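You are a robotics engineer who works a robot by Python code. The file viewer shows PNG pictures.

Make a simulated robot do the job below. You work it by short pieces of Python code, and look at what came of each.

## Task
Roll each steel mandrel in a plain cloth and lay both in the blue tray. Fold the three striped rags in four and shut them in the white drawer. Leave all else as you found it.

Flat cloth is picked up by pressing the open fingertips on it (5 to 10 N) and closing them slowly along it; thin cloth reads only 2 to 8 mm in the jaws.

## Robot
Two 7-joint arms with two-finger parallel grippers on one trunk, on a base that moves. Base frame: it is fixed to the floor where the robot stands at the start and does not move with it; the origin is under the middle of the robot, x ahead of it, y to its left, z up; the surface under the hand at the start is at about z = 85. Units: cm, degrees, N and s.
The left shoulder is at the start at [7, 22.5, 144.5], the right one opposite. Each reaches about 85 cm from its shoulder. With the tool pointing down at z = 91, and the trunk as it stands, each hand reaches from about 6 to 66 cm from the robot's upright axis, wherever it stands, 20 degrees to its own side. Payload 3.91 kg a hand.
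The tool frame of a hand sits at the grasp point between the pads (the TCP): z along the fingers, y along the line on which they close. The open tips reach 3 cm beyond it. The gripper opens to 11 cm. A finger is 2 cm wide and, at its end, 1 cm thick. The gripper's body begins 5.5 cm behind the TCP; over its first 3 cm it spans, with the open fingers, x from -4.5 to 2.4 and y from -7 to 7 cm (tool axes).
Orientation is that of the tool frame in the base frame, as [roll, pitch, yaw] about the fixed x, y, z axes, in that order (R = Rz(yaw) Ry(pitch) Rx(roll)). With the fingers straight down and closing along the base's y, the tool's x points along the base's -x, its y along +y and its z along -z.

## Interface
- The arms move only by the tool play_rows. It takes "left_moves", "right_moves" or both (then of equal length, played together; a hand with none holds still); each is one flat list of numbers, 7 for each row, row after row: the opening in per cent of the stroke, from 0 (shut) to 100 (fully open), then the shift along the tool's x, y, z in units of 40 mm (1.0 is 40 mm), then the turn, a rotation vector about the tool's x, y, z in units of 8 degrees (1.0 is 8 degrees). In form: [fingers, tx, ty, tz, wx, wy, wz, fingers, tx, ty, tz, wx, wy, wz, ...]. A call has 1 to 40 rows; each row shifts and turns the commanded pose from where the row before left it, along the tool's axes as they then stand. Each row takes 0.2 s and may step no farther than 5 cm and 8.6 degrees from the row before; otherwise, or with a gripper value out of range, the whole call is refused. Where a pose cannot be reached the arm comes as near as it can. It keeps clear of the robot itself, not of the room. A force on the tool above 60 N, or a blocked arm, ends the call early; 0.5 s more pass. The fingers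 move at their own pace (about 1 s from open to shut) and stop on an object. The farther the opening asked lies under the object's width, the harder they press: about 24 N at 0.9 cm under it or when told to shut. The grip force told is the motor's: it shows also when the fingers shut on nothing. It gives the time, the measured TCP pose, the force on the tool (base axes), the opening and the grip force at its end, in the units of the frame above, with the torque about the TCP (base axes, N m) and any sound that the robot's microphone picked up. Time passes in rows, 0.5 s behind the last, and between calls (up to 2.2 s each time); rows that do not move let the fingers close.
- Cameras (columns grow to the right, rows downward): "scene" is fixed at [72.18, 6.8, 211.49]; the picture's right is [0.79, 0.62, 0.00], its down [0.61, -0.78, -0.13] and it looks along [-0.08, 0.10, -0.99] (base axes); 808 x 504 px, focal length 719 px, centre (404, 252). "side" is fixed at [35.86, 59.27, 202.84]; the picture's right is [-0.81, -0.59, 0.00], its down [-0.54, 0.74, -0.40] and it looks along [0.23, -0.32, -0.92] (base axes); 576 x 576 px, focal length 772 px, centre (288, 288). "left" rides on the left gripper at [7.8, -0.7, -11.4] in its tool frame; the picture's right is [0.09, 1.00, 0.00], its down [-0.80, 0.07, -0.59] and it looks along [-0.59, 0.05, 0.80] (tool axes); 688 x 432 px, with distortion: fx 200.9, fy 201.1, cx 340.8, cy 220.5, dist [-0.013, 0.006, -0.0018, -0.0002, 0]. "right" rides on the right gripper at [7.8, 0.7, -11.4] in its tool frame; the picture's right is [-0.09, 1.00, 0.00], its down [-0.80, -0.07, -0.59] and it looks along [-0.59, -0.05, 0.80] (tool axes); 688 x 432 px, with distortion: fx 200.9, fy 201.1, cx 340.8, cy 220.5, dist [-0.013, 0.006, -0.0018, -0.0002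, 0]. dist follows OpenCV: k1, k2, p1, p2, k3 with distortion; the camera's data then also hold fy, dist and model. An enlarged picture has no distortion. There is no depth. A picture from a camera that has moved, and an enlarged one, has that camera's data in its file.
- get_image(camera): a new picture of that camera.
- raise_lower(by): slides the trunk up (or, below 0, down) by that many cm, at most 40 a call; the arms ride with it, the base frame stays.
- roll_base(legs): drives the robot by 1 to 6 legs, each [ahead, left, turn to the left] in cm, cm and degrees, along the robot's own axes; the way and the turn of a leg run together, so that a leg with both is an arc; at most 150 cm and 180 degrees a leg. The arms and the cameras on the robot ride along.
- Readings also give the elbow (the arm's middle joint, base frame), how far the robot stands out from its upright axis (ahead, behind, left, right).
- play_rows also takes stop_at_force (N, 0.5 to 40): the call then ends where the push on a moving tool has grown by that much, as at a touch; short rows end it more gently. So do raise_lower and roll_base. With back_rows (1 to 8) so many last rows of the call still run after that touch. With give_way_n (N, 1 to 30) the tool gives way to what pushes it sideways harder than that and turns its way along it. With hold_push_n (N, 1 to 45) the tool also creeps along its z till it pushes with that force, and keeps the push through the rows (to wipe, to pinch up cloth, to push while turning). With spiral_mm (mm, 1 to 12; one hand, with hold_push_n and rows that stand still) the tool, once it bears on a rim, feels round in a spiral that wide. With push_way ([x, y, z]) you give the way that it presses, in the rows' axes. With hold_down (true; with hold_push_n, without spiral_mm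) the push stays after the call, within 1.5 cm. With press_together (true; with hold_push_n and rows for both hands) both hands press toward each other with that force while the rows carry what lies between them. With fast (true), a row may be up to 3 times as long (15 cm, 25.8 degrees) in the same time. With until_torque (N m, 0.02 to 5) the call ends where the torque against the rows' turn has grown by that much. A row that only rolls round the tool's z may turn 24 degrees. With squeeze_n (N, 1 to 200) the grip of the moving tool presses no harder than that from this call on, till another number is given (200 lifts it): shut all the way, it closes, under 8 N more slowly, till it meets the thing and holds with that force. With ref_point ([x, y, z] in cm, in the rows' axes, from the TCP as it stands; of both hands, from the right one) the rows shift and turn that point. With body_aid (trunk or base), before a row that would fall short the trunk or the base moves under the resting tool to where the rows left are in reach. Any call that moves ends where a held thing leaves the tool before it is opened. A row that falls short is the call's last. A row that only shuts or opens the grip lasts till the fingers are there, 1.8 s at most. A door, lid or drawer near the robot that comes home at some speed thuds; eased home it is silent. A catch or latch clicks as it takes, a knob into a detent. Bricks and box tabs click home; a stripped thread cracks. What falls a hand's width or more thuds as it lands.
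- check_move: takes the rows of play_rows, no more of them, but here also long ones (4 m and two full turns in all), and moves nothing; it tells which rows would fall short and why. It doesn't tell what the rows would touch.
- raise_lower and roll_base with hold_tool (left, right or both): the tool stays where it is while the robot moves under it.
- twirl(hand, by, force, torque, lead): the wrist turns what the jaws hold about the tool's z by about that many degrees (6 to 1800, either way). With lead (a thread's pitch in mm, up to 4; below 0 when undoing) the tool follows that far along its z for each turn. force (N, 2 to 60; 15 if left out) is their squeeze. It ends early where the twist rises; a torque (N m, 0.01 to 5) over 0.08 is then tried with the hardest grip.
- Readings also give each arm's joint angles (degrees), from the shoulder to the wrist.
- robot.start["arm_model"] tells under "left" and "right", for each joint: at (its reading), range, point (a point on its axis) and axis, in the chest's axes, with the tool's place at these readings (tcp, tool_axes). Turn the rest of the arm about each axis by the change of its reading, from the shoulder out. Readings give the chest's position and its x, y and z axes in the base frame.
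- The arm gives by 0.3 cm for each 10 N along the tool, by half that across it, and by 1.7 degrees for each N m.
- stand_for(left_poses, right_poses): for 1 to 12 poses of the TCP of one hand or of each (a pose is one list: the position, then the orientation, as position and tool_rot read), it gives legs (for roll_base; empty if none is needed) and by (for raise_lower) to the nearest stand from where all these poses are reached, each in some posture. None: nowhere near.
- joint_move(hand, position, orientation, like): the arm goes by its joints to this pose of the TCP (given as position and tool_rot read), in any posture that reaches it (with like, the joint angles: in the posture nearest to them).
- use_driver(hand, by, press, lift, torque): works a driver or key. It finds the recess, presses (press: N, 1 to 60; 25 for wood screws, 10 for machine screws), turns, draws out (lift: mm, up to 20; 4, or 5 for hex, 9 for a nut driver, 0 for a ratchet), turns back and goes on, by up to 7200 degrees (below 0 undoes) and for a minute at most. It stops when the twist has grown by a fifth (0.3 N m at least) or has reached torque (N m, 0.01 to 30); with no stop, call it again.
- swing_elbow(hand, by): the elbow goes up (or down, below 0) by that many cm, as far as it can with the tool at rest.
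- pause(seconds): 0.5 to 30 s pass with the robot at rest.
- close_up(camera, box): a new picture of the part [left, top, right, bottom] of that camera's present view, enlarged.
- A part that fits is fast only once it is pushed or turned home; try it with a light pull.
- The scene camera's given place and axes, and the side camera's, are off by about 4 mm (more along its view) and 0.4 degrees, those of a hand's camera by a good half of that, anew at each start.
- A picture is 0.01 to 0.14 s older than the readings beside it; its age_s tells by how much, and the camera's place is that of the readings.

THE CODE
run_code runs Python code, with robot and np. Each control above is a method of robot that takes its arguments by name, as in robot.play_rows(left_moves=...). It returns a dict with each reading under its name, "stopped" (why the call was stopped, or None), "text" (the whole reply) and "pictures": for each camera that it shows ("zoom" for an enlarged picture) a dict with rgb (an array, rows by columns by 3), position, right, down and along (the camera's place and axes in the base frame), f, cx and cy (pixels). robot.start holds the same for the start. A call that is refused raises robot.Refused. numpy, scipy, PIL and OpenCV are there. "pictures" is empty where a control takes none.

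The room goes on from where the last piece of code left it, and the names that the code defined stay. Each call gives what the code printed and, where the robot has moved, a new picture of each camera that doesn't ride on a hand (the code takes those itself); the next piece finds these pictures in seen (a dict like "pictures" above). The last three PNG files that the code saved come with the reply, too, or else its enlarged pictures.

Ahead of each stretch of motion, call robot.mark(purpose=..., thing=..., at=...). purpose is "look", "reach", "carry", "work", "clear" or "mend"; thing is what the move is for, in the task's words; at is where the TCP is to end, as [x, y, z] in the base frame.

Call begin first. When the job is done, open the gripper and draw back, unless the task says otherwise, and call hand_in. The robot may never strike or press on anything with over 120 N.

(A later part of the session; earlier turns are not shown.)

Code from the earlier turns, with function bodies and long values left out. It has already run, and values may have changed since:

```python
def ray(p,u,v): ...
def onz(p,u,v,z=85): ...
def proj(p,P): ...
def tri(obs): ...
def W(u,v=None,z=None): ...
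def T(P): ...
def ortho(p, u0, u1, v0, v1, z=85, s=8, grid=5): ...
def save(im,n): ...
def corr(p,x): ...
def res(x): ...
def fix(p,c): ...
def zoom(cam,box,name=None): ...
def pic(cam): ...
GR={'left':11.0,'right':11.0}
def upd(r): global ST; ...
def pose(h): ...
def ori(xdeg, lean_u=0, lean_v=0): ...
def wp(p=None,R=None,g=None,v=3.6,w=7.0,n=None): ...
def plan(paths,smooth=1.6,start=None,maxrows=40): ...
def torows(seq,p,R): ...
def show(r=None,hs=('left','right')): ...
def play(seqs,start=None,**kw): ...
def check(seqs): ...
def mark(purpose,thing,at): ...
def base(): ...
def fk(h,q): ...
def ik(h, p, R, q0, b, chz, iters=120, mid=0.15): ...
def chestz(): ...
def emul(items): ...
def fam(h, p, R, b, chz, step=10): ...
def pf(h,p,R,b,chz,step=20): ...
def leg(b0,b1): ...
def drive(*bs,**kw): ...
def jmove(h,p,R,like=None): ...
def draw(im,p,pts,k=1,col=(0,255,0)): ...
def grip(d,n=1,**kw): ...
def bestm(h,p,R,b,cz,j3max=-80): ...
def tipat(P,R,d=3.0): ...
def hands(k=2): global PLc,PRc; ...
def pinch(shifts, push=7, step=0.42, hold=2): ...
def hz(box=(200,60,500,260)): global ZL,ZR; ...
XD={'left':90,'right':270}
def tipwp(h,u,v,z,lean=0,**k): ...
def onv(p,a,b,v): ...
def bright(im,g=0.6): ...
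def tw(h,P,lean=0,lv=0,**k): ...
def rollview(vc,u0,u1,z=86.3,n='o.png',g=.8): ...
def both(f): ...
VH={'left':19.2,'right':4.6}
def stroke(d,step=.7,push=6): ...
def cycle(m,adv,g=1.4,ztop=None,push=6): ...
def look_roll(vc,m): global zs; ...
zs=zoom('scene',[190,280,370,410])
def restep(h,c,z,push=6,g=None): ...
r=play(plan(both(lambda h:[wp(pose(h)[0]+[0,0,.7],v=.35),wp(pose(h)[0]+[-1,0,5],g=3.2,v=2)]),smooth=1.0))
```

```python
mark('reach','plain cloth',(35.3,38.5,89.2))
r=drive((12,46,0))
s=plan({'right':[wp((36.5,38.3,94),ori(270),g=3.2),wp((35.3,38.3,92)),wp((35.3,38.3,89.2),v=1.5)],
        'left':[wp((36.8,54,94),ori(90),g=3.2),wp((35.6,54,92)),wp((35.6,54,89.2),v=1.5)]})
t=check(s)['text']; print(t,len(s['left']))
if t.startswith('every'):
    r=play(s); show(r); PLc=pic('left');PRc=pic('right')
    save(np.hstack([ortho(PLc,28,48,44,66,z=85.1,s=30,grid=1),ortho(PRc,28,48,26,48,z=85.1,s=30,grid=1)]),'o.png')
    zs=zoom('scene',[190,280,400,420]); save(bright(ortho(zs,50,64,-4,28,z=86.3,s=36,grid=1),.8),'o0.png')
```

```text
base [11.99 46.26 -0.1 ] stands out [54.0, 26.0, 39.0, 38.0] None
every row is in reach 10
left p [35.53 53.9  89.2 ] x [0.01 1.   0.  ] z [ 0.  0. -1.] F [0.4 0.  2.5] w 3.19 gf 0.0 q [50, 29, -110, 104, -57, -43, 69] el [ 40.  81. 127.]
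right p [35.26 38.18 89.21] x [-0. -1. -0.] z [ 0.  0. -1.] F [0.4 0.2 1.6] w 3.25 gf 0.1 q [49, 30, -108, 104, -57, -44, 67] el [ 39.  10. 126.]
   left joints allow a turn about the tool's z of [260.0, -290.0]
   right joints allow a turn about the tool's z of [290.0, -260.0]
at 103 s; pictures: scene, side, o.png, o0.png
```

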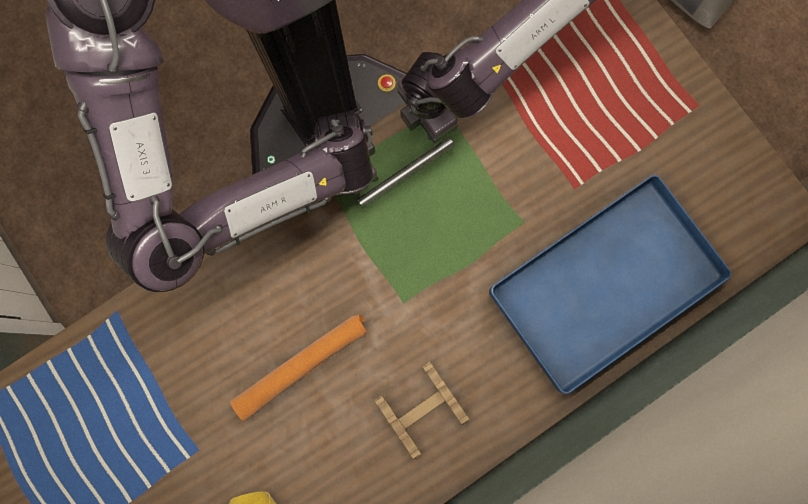

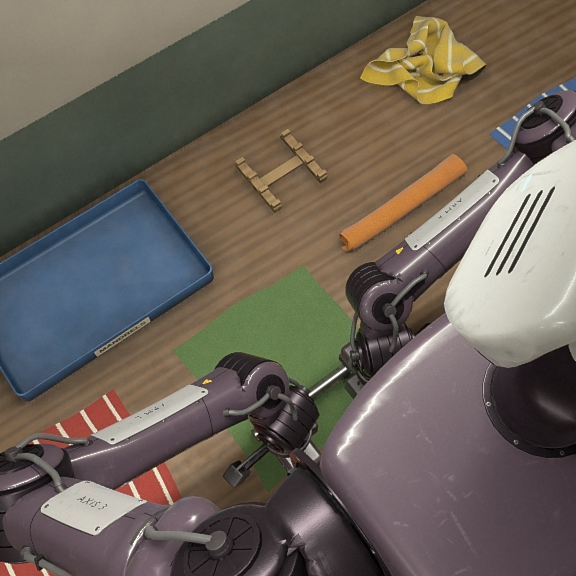

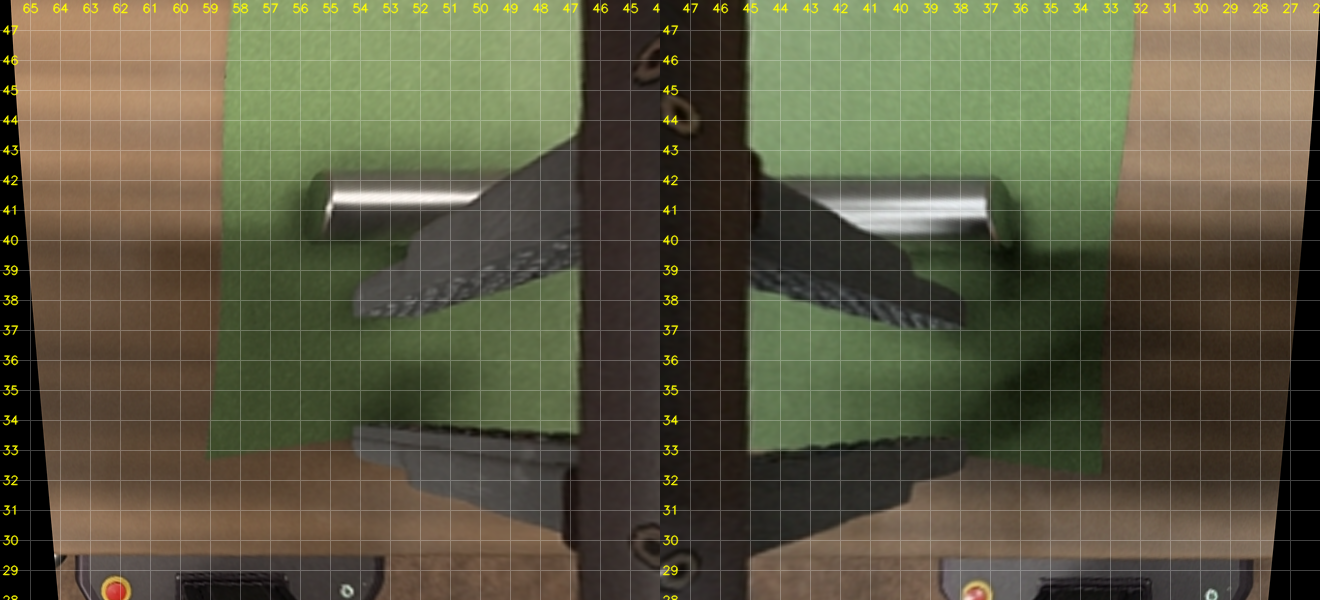

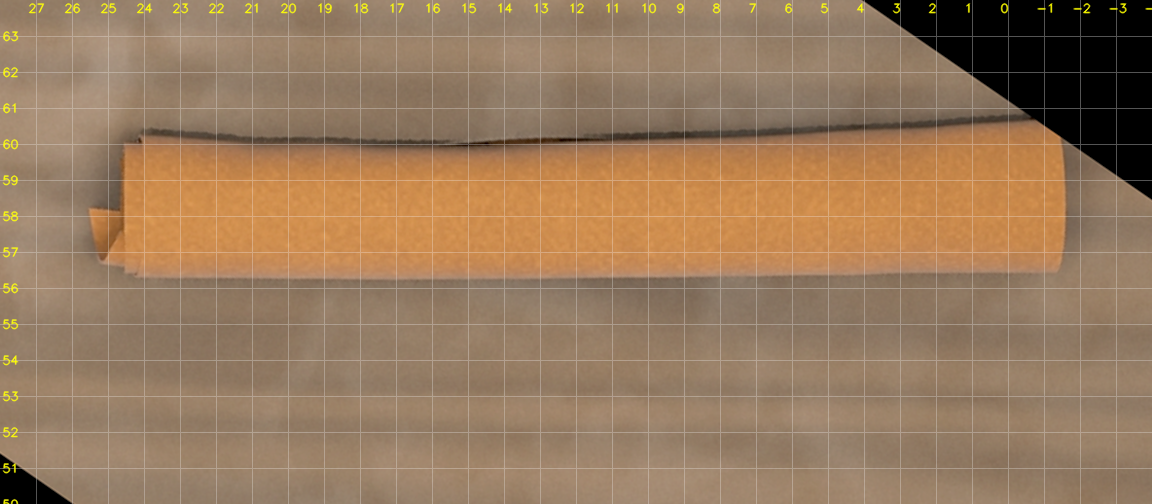

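```python
mark('work','plain cloth',(36.7,38.3,88.15))
s=plan({'right':[wp((35.25,38.3,88.15),n=2),wp(n=3)],'left':[wp((35.7,54,88.2),n=2),wp(n=3)]},smooth=0.01)
r=play(s,hold_push_n=7); show(r)
r=pinch({'left':(1.6,0,0),'right':(1.6,0,0)}); show(r); hz((260,80,440,230))
zs=zoom('scene',[320,100,500,230]); rollview(46,33,45)
```

```text
left p [35.75 54.02 88.21] x [0.01 1.   0.  ] z [ 0.  0. -1.] F [1.5 1.  4.5] w 3.19 gf 0.0 q [50, 28, -111, 102, -55, -42, 66] el [ 40.  81. 126.]
right p [35.22 38.31 88.11] x [-0. -1. -0.] z [ 0.  0. -1.] F [-0.5 -3.6 12.4] w 3.25 gf 0.1 q [48, 29, -109, 102, -55, -44, 65] el [ 39.  11. 126.]
   left_mean force [0.8, 0.17, 3.26]
   right_mean force [-0.43, -1.15, 3.83]
   left joints allow a turn about the tool's z of [260.0, -290.0]
   right joints allow a turn about the tool's z of [290.0, -260.0]
left p [37.29 53.93 88.2 ] x [-0.  1. -0.] z [-0. -0. -1.] F [-3.   0.1  6.7] w 0.2 gf 4.8 q [51, 28, -109, 100, -55, -40, 65] el [ 40.  81. 127.]
right p [36.76 38.41 88.11] x [ 0.01 -1.   -0.  ] z [-0.01 -0.   -1.  ] F [-1.6 -0.7  6.9] w 0.2 gf 23.7 q [49, 28, -108, 100, -56, -42, 64] el [ 39.  11. 126.]
   left joints allow a turn about the tool's z of [260.0, -290.0]
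   right joints allow a turn about the tool's z of [290.0, -260.0]
at 108 s; pictures: scene, side, h.png, o.png
```

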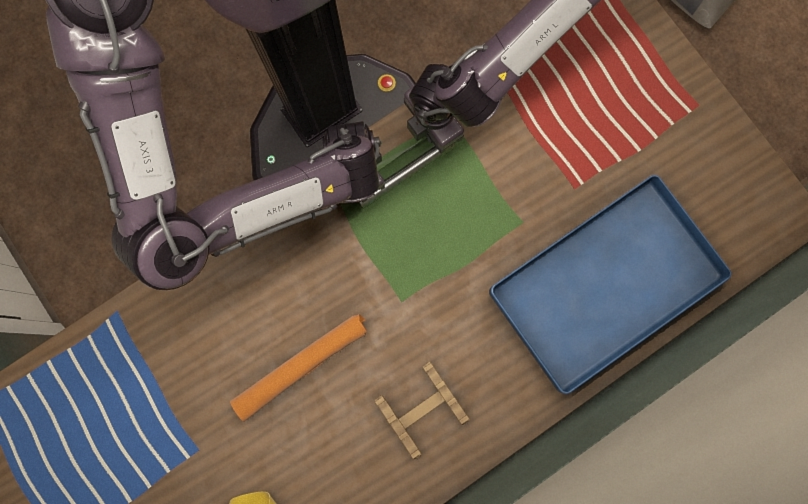

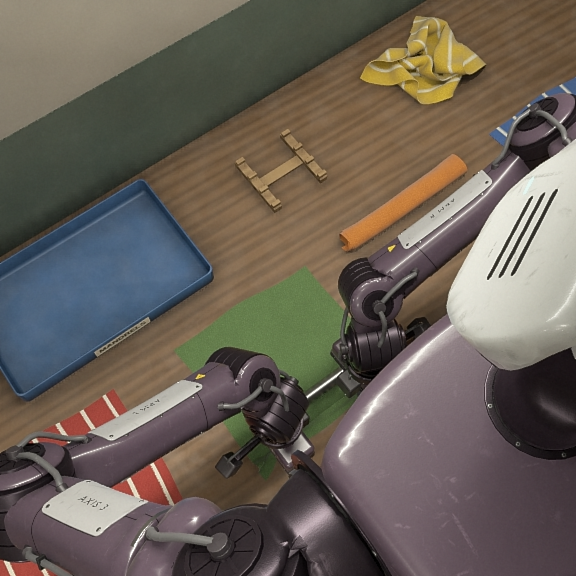

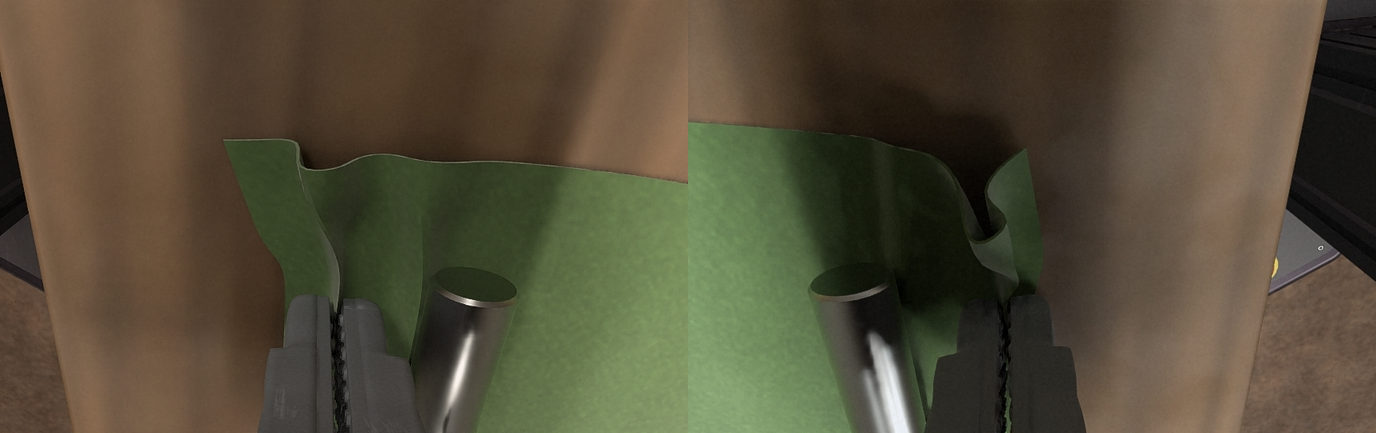

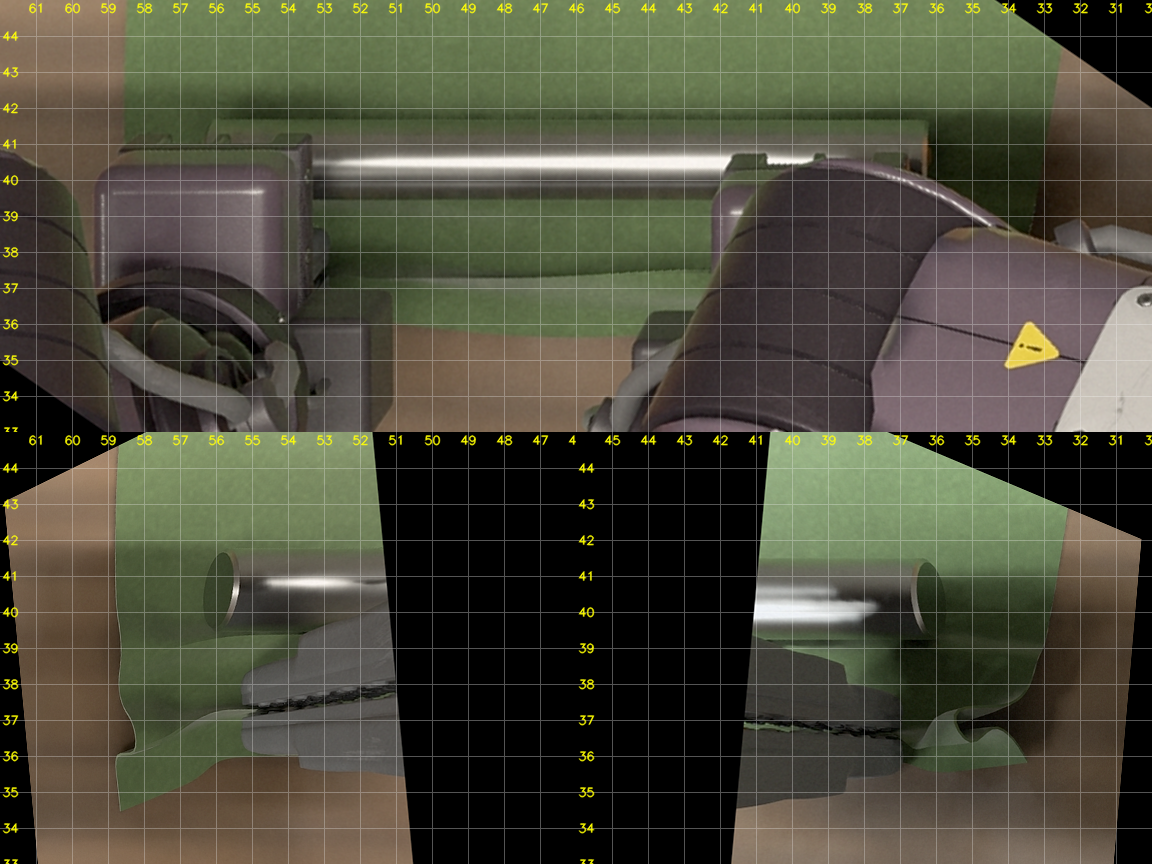

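```python
VH={'left':53.9,'right':38.4}; U0={'left':37.25,'right':36.8}; U1={'left':44.6,'right':44.4}
s=plan(both(lambda h:[tw(h,(U0[h]+.35,VH[h],86.5),0,v=.9),tw(h,(U0[h]+1.1,VH[h],87.6),3,v=.9),tw(h,(U0[h]+2.2,VH[h],88.1),10,v=1.1),tw(h,(41.3,VH[h],88.1),23,v=1.1,w=6),tw(h,(U1[h]-1.2,VH[h],87.9),28,v=1),tw(h,(U1[h],VH[h],87.15),28,v=.8)]),smooth=1.3)
t=check(s)['text']; print(t,len(s['right']))
if t.startswith('every'):
    mark('work','plain cloth',s['right'][-1][0]); r=play(s); show(r); look_roll(46,43)
```

```text
every row is in reach 13
left p [46.02 53.92 89.58] x [0. 1. 0.] z [-0.46  0.   -0.89] F [ 0.1 -0.3  0.5] w 0.2 gf 4.9 q [61, 13, -108, 65, -72, 6, 54] el [ 45.  73. 130.]
right p [45.91 38.28 89.64] x [-0.01 -1.    0.  ] z [-0.46  0.   -0.89] F [ 0.7 -0.8 -0.7] w 0.2 gf 23.5 q [61, 13, -108, 65, -72, 6, 54] el [ 45.  19. 129.]
   left joints allow a turn about the tool's z of [250.0, -120.0]
   right joints allow a turn about the tool's z of [120.0, -250.0]
at 111 s; pictures: scene, side, h.png, o.png
```

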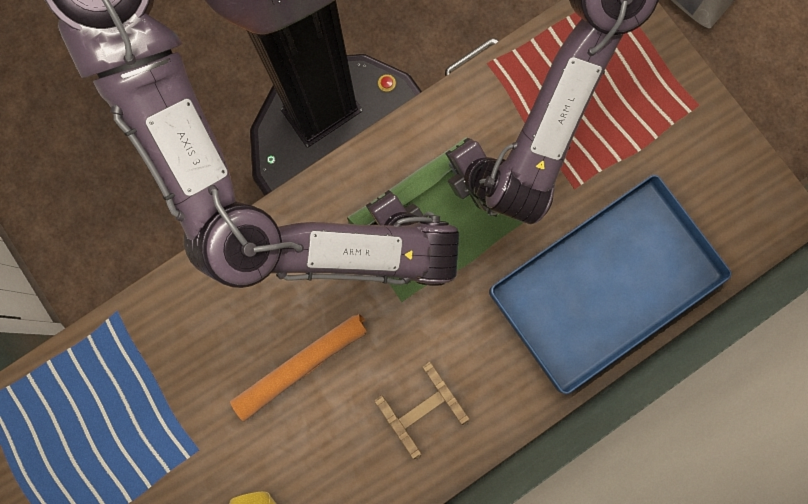

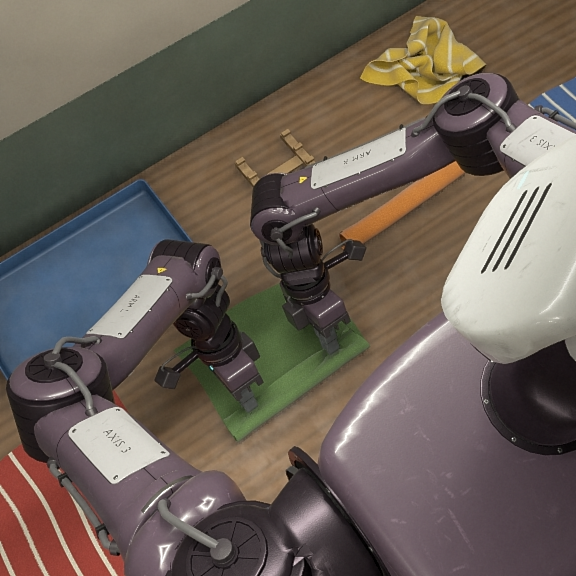

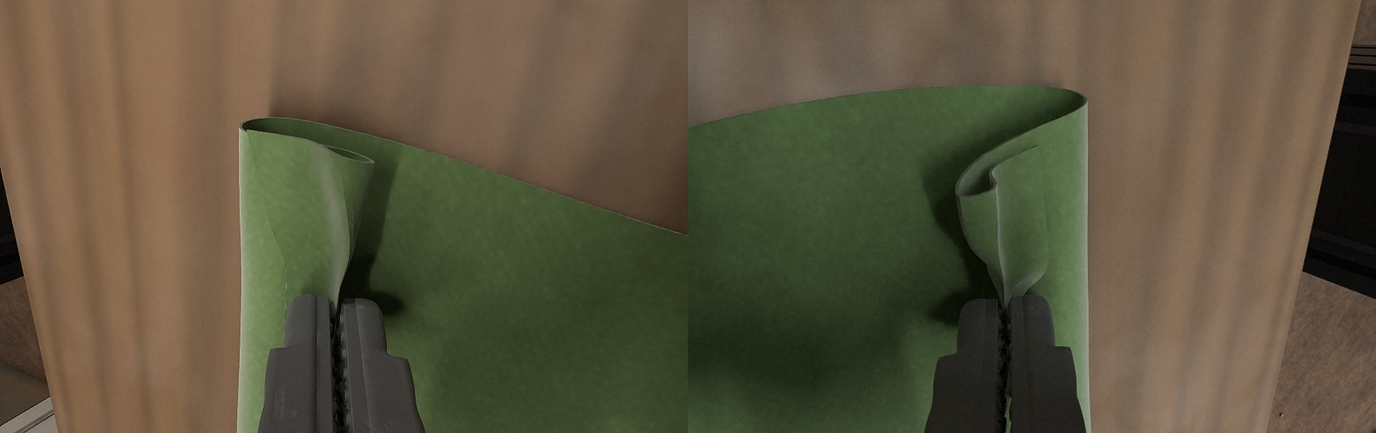

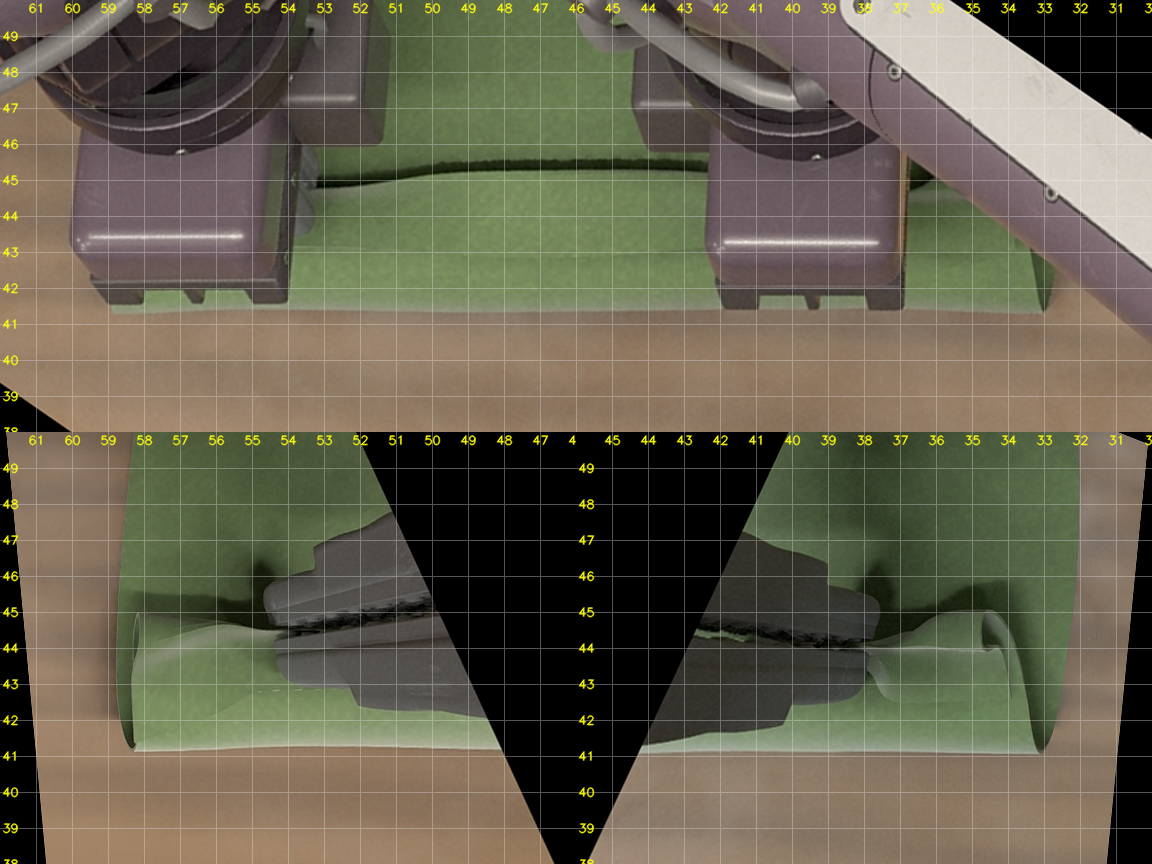

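```python
VH={'left':53.4,'right':38.8}; V0={'left':53.9,'right':38.3}
s=plan(both(lambda h:[tw(h,(45.1,V0[h],86.85),28,g=1.3,n=2),tw(h,(45.7,V0[h],86.9),28,g=1.6,n=2),tw(h,(47.0,V0[h],89.5),20,v=1.2),tw(h,(41.6,VH[h],89.9),0,v=2)]),smooth=1.2)
t=check(s)['text']; print(t,len(s['right']))
if t.startswith('every'):
    mark('work','plain cloth',s['right'][-1][0]); r=play(s); show(r); look_roll(46,43)
```

```text
every row is in reach 11
left p [41.64 53.43 92.97] x [-0.  1. -0.] z [ 0. -0. -1.] F [ 1.2 -0.9  1.9] w 1.62 gf 0.0 q [63, 26, -112, 104, -61, -31, 75] el [ 44.  80. 131.]
right p [41.49 38.74 92.96] x [ 0.   -1.   -0.01] z [ 0.    0.01 -1.  ] F [-1.9 -0.3  1. ] w 1.42 gf 0.1 q [63, 26, -112, 104, -61, -32, 74] el [ 43.  12. 131.]
   left joints allow a turn about the tool's z of [260.0, -110.0]
   right joints allow a turn about the tool's z of [110.0, -260.0]
at 113 s; pictures: scene, side, h.png, o.png
```

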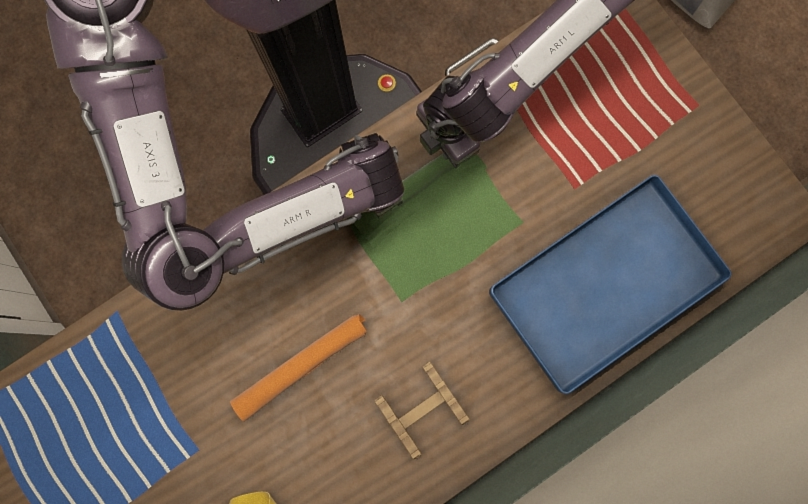

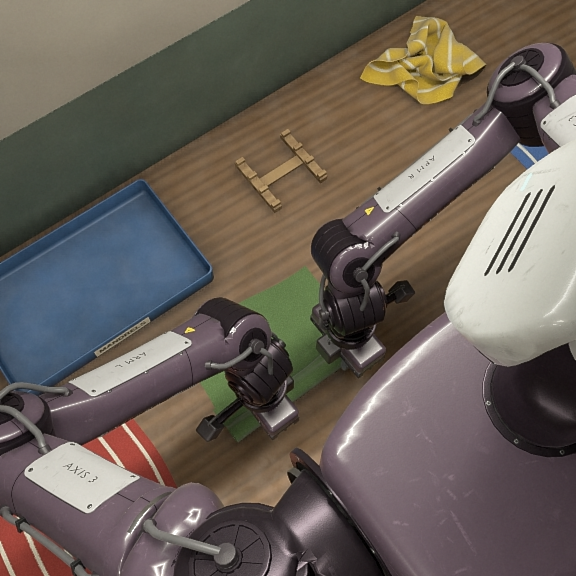

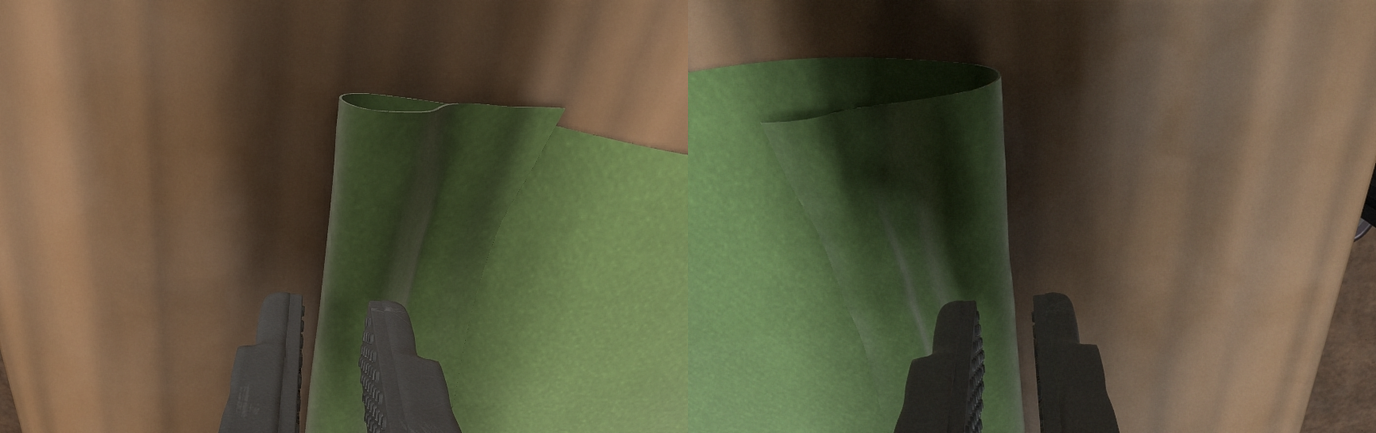

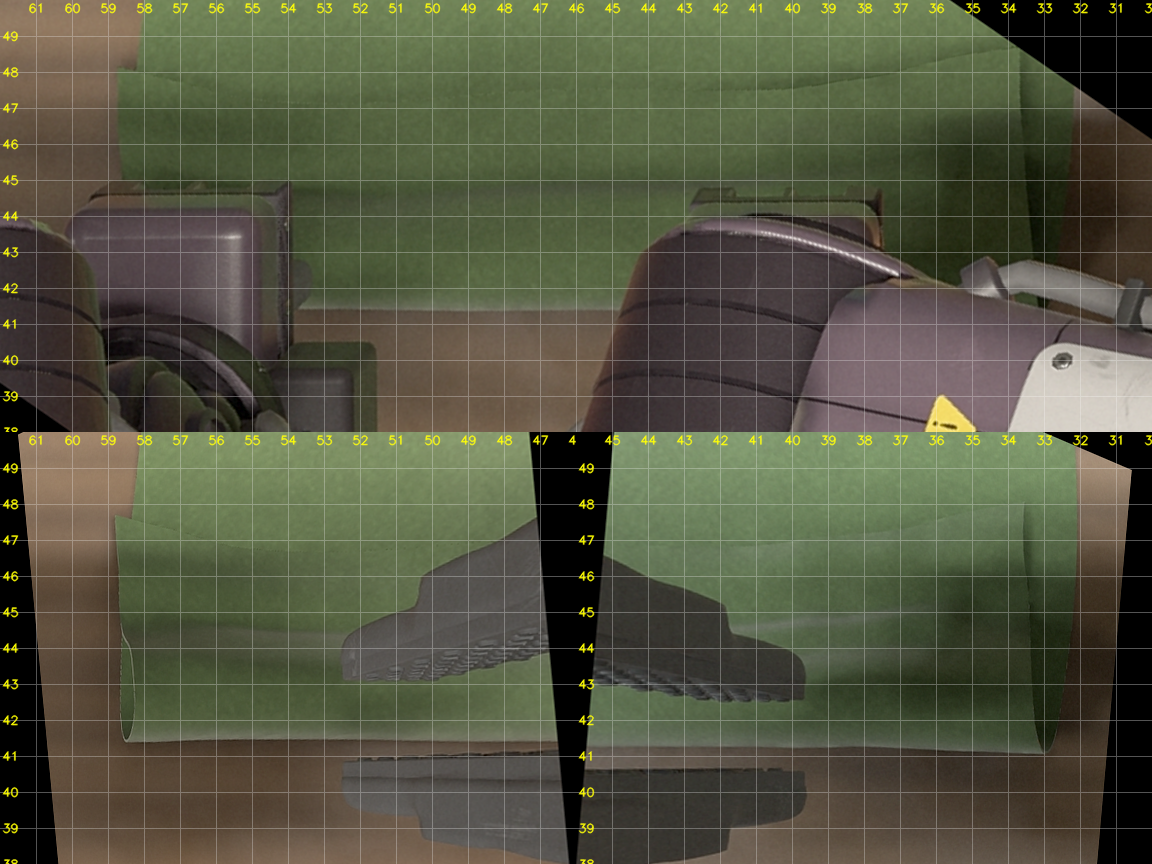

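```python
mark('work','steel mandrel',(47.6,38.8,90.35))
r=play(plan(both(lambda h:[wp((41.0,VH[h],91.6),ori(XD[h]),g=1.3,v=1.5),wp((41.0,VH[h],90.45),v=.8)]),smooth=1.0))
def stroke2(d,wait=2,step=.7,push=6):
    n=int(np.ceil(abs(d)/step)); seqs={}
    for h in ('left','right'):
        p,R=pose(h); seqs[h]=[(p,R,GR[h])]*wait+[(p+[d*i/n,0,0],R,GR[h]) for i in range(1,n+1)]
    return play(seqs,hold_push_n=push)
r=stroke2(6.2,wait=3); show(r); look_roll(46,46)
```

```text
left p [47.26 53.41 90.45] x [ 0.01  1.   -0.  ] z [-0.01 -0.   -1.  ] F [-1.6  0.   7.9] w 1.25 gf 0.1 q [63, 23, -112, 91, -57, -25, 65] el [ 44.  78. 131.]
right p [47.28 38.94 90.37] x [ 0. -1. -0.] z [-0.01 -0.   -1.  ] F [-0.3 -1.1 12. ] w 1.3 gf 0.7 q [63, 22, -111, 90, -58, -24, 65] el [ 44.  14. 131.]
   left joints allow a turn about the tool's z of [260.0, -300.0]
   right joints allow a turn about the tool's z of [290.0, -260.0]
at 117 s; pictures: scene, side, h.png, o.png
```

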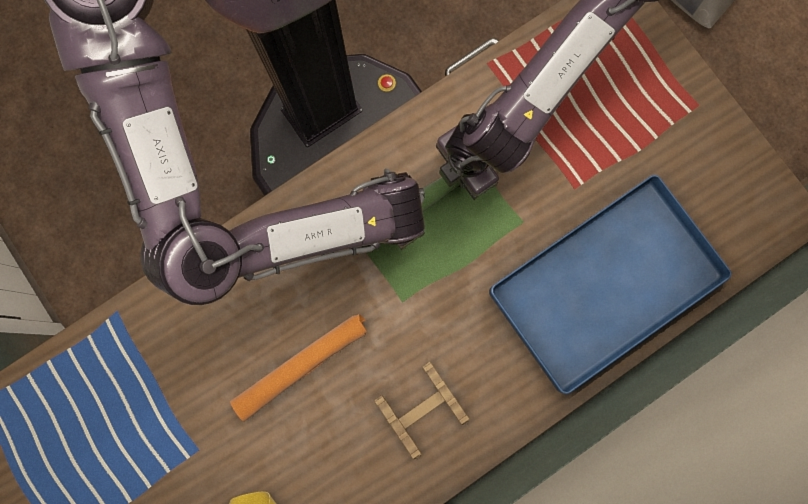

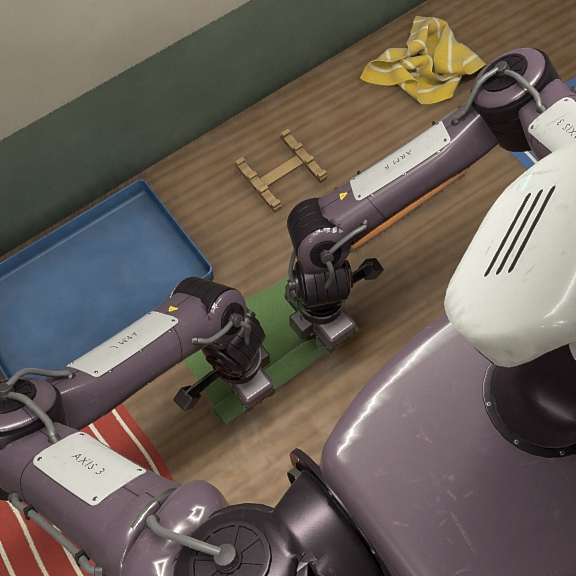

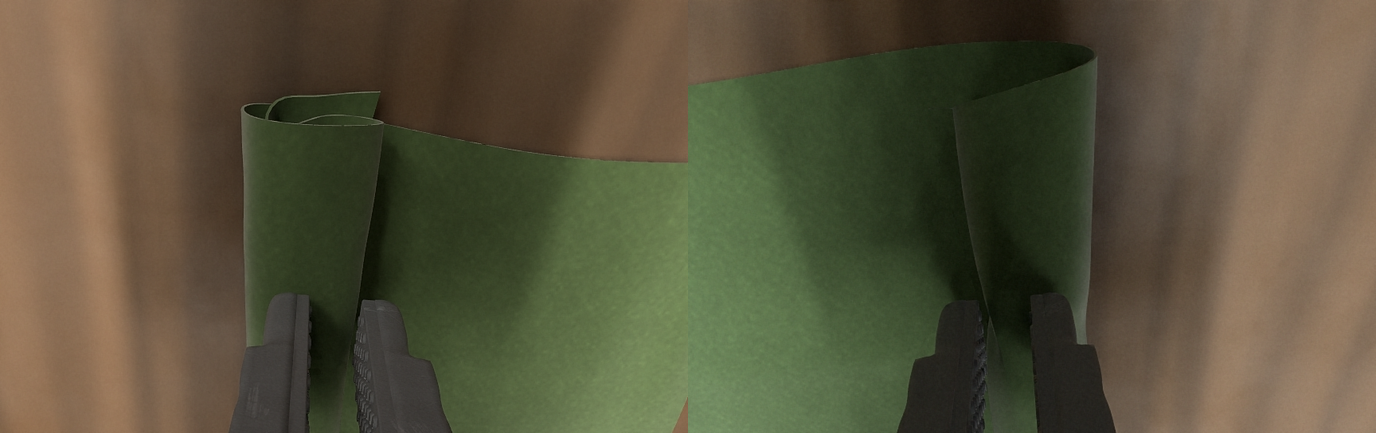

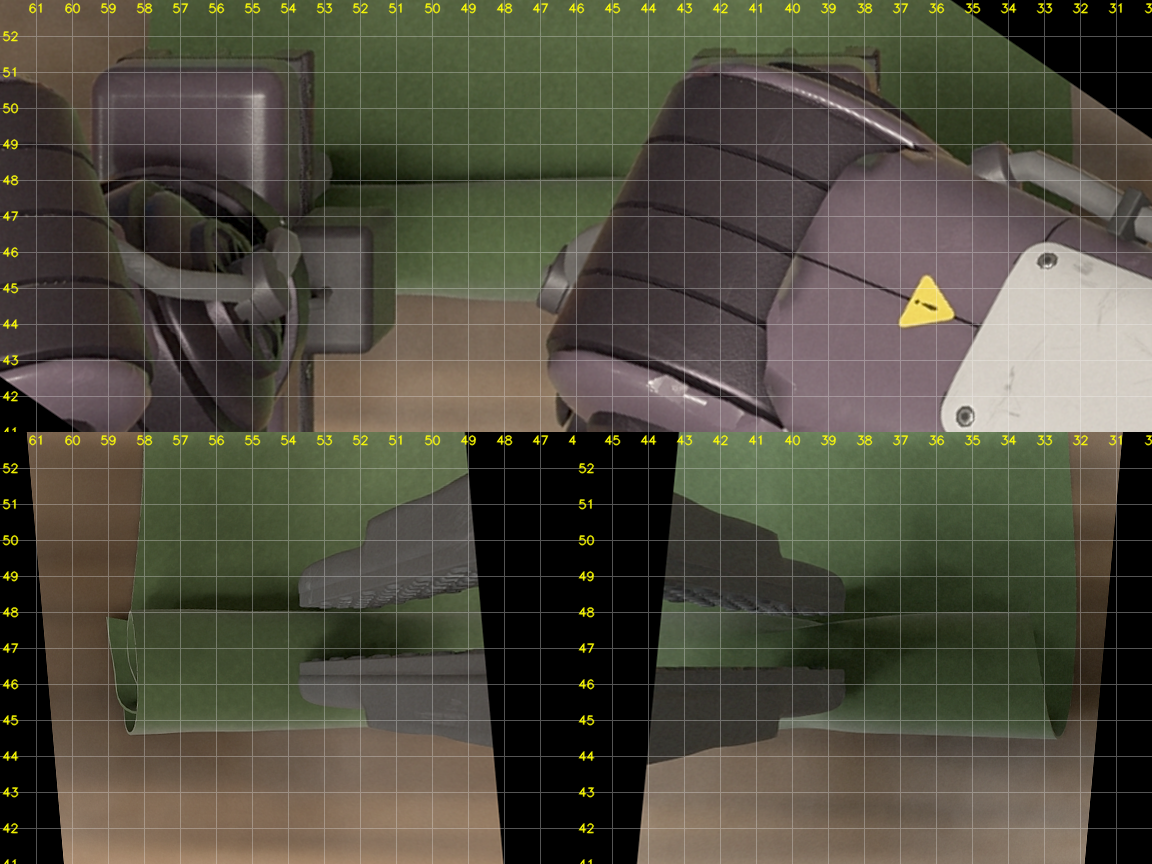

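```python
r=cycle(45.9,3.3,ztop=90.4); show(r); look_roll(46,49)
```

```text
left p [50.84 53.38 89.52] x [-0.  1.  0.] z [ 0.01  0.   -1.  ] F [-2.3  0.4  1.6] w 1.28 gf 0.0 q [63, 21, -110, 83, -57, -22, 61] el [ 44.  77. 131.]
right p [50.92 38.74 89.39] x [ 0. -1.  0.] z [ 0.01 -0.   -1.  ] F [-0.3 -0.6  0.1] w 1.28 gf 0.1 q [62, 21, -110, 83, -57, -22, 60] el [ 44.  15. 131.]
   left joints allow a turn about the tool's z of [250.0, -290.0]
   right joints allow a turn about the tool's z of [290.0, -250.0]
at 121 s; pictures: scene, side, h.png, o.png
```

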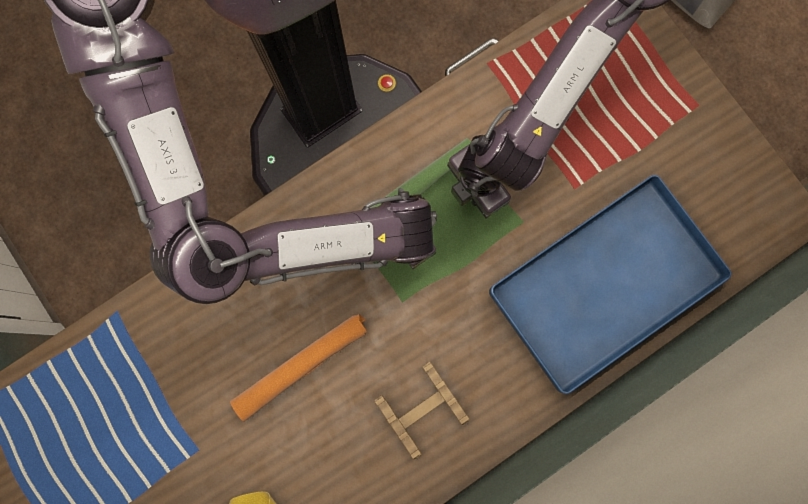

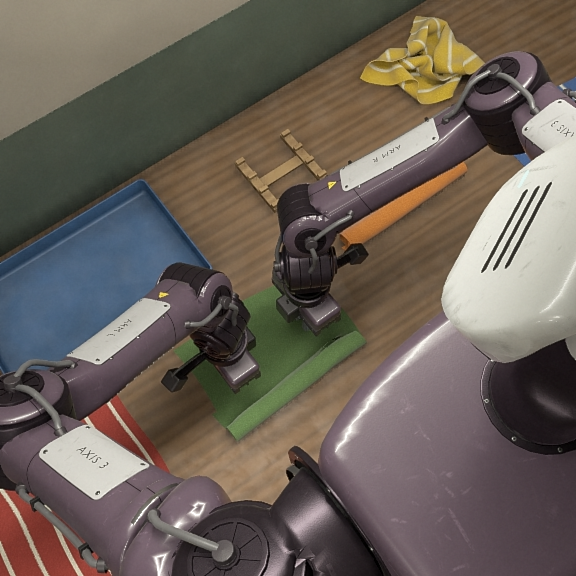

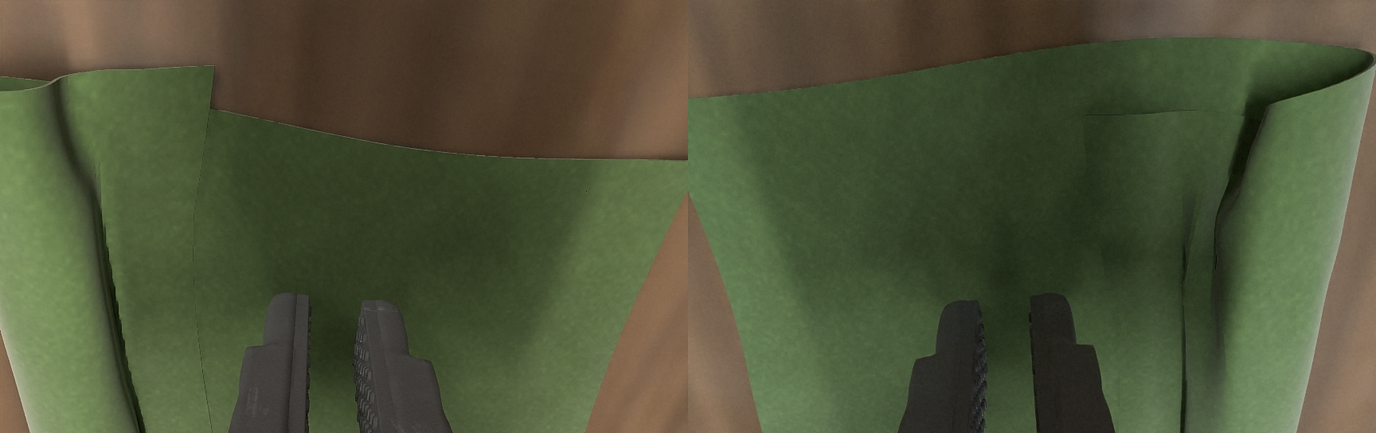

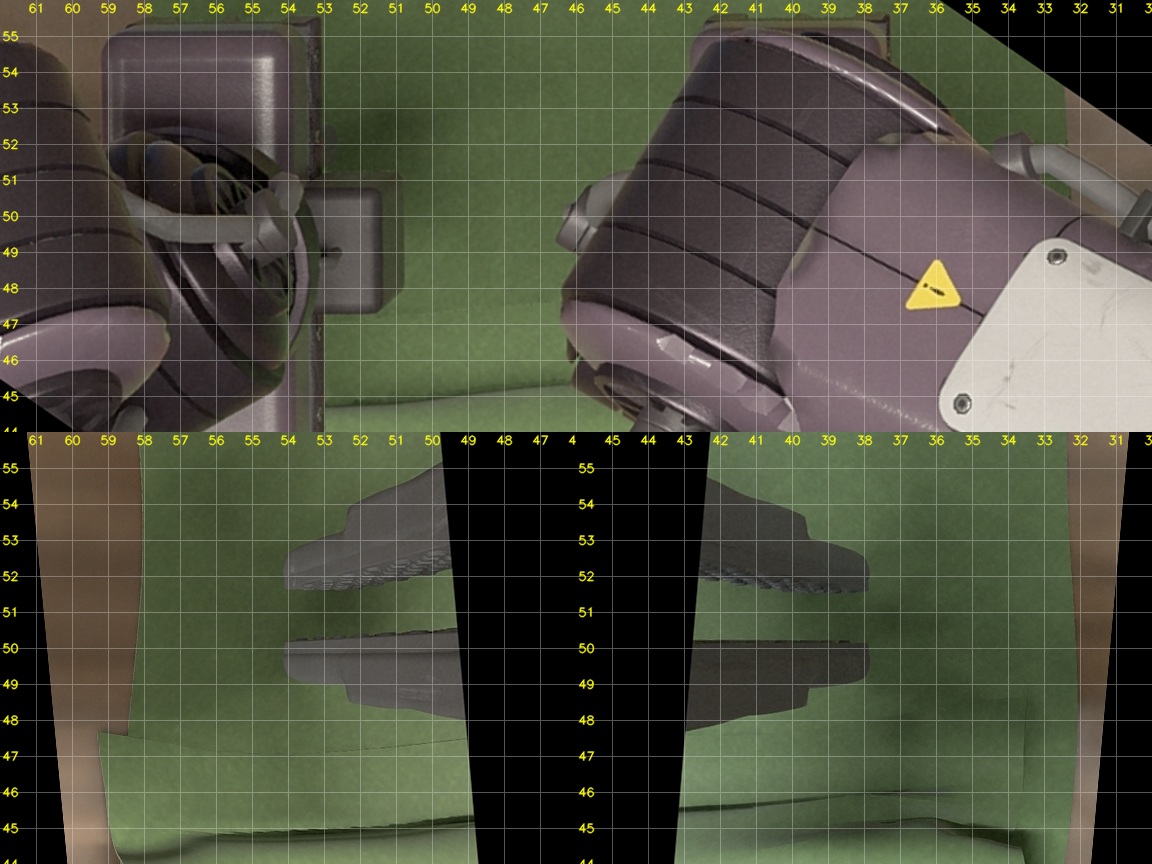

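```python
zd=zoom('side',[210,300,380,450]); save(bright(ortho(zd,38,52,30,62,z=86.3,s=36,grid=1),.8),'o.png')
```

```text
at 121 s; pictures: o.png
```

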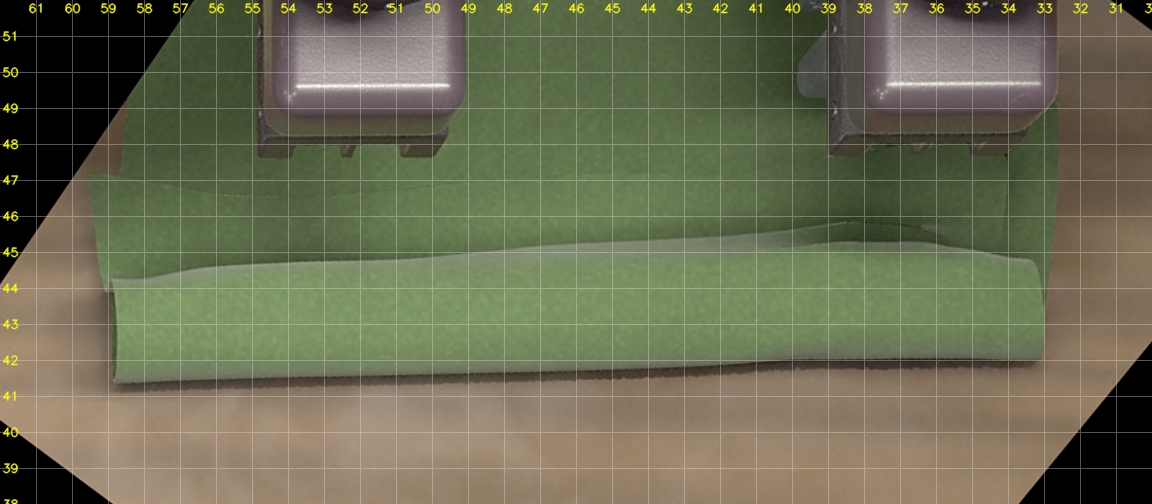

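```python
mark('mend','steel mandrel',(48.2,38.8,90.35))
C={'left':41.35,'right':41.85}
r=play(plan(both(lambda h:[wp(pose(h)[0]+[-1,0,2.6],v=2),wp((C[h],VH[h],92),ori(XD[h]),g=1.4,v=2.5),wp((C[h],VH[h],90.45),v=1)]),smooth=1.0))
def stroke3(d,wait=1,step=.75,push=6):
    n=int(np.ceil(max(d.values())/step)); seqs={}
    for h in ('left','right'):
        p,R=pose(h); seqs[h]=[(p,R,GR[h])]*wait+[(p+[d[h]*i/n,0,0],R,GR[h]) for i in range(1,n+1)]
    return play(seqs,hold_push_n=push)
def steps(back):
    seqs={}
    for k,h in enumerate(('left','right')):
        p,R=pose(h); b=back[h] if isinstance(back,dict) else back
        mv=[p+[0,0,.9],p+[-b/2,0,1.3],p+[-b,0,.9],p+[-b,0,.25],p+[-b,0,0]]
        seqs[h]=[(q,R,GR[h]) for q in (mv+[mv[-1]]*6 if k==0 else [p]*6+mv)]
    return play(seqs)
r=stroke3({'left':6.3,'right':5.9},wait=3); show(r); look_roll(46,46)
```

```text
left p [47.73 53.41 89.44] x [-0.    1.    0.01] z [-0.    0.01 -1.  ] F [-1.8 -0.7  1.8] w 1.25 gf 0.0 q [61, 23, -110, 88, -57, -26, 63] el [ 44.  78. 130.]
right p [47.75 38.78 88.75] x [-0.01 -1.    0.  ] z [ 0.01 -0.   -1.  ] F [ 2.3 -0.9  0.6] w 1.28 gf 0.1 q [60, 22, -110, 87, -56, -26, 62] el [ 43.  14. 130.]
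   left joints allow a turn about the tool's z of [260.0, -290.0]
   right joints allow a turn about the tool's z of [290.0, -260.0]
at 126 s; pictures: scene, side, h.png, o.png
```

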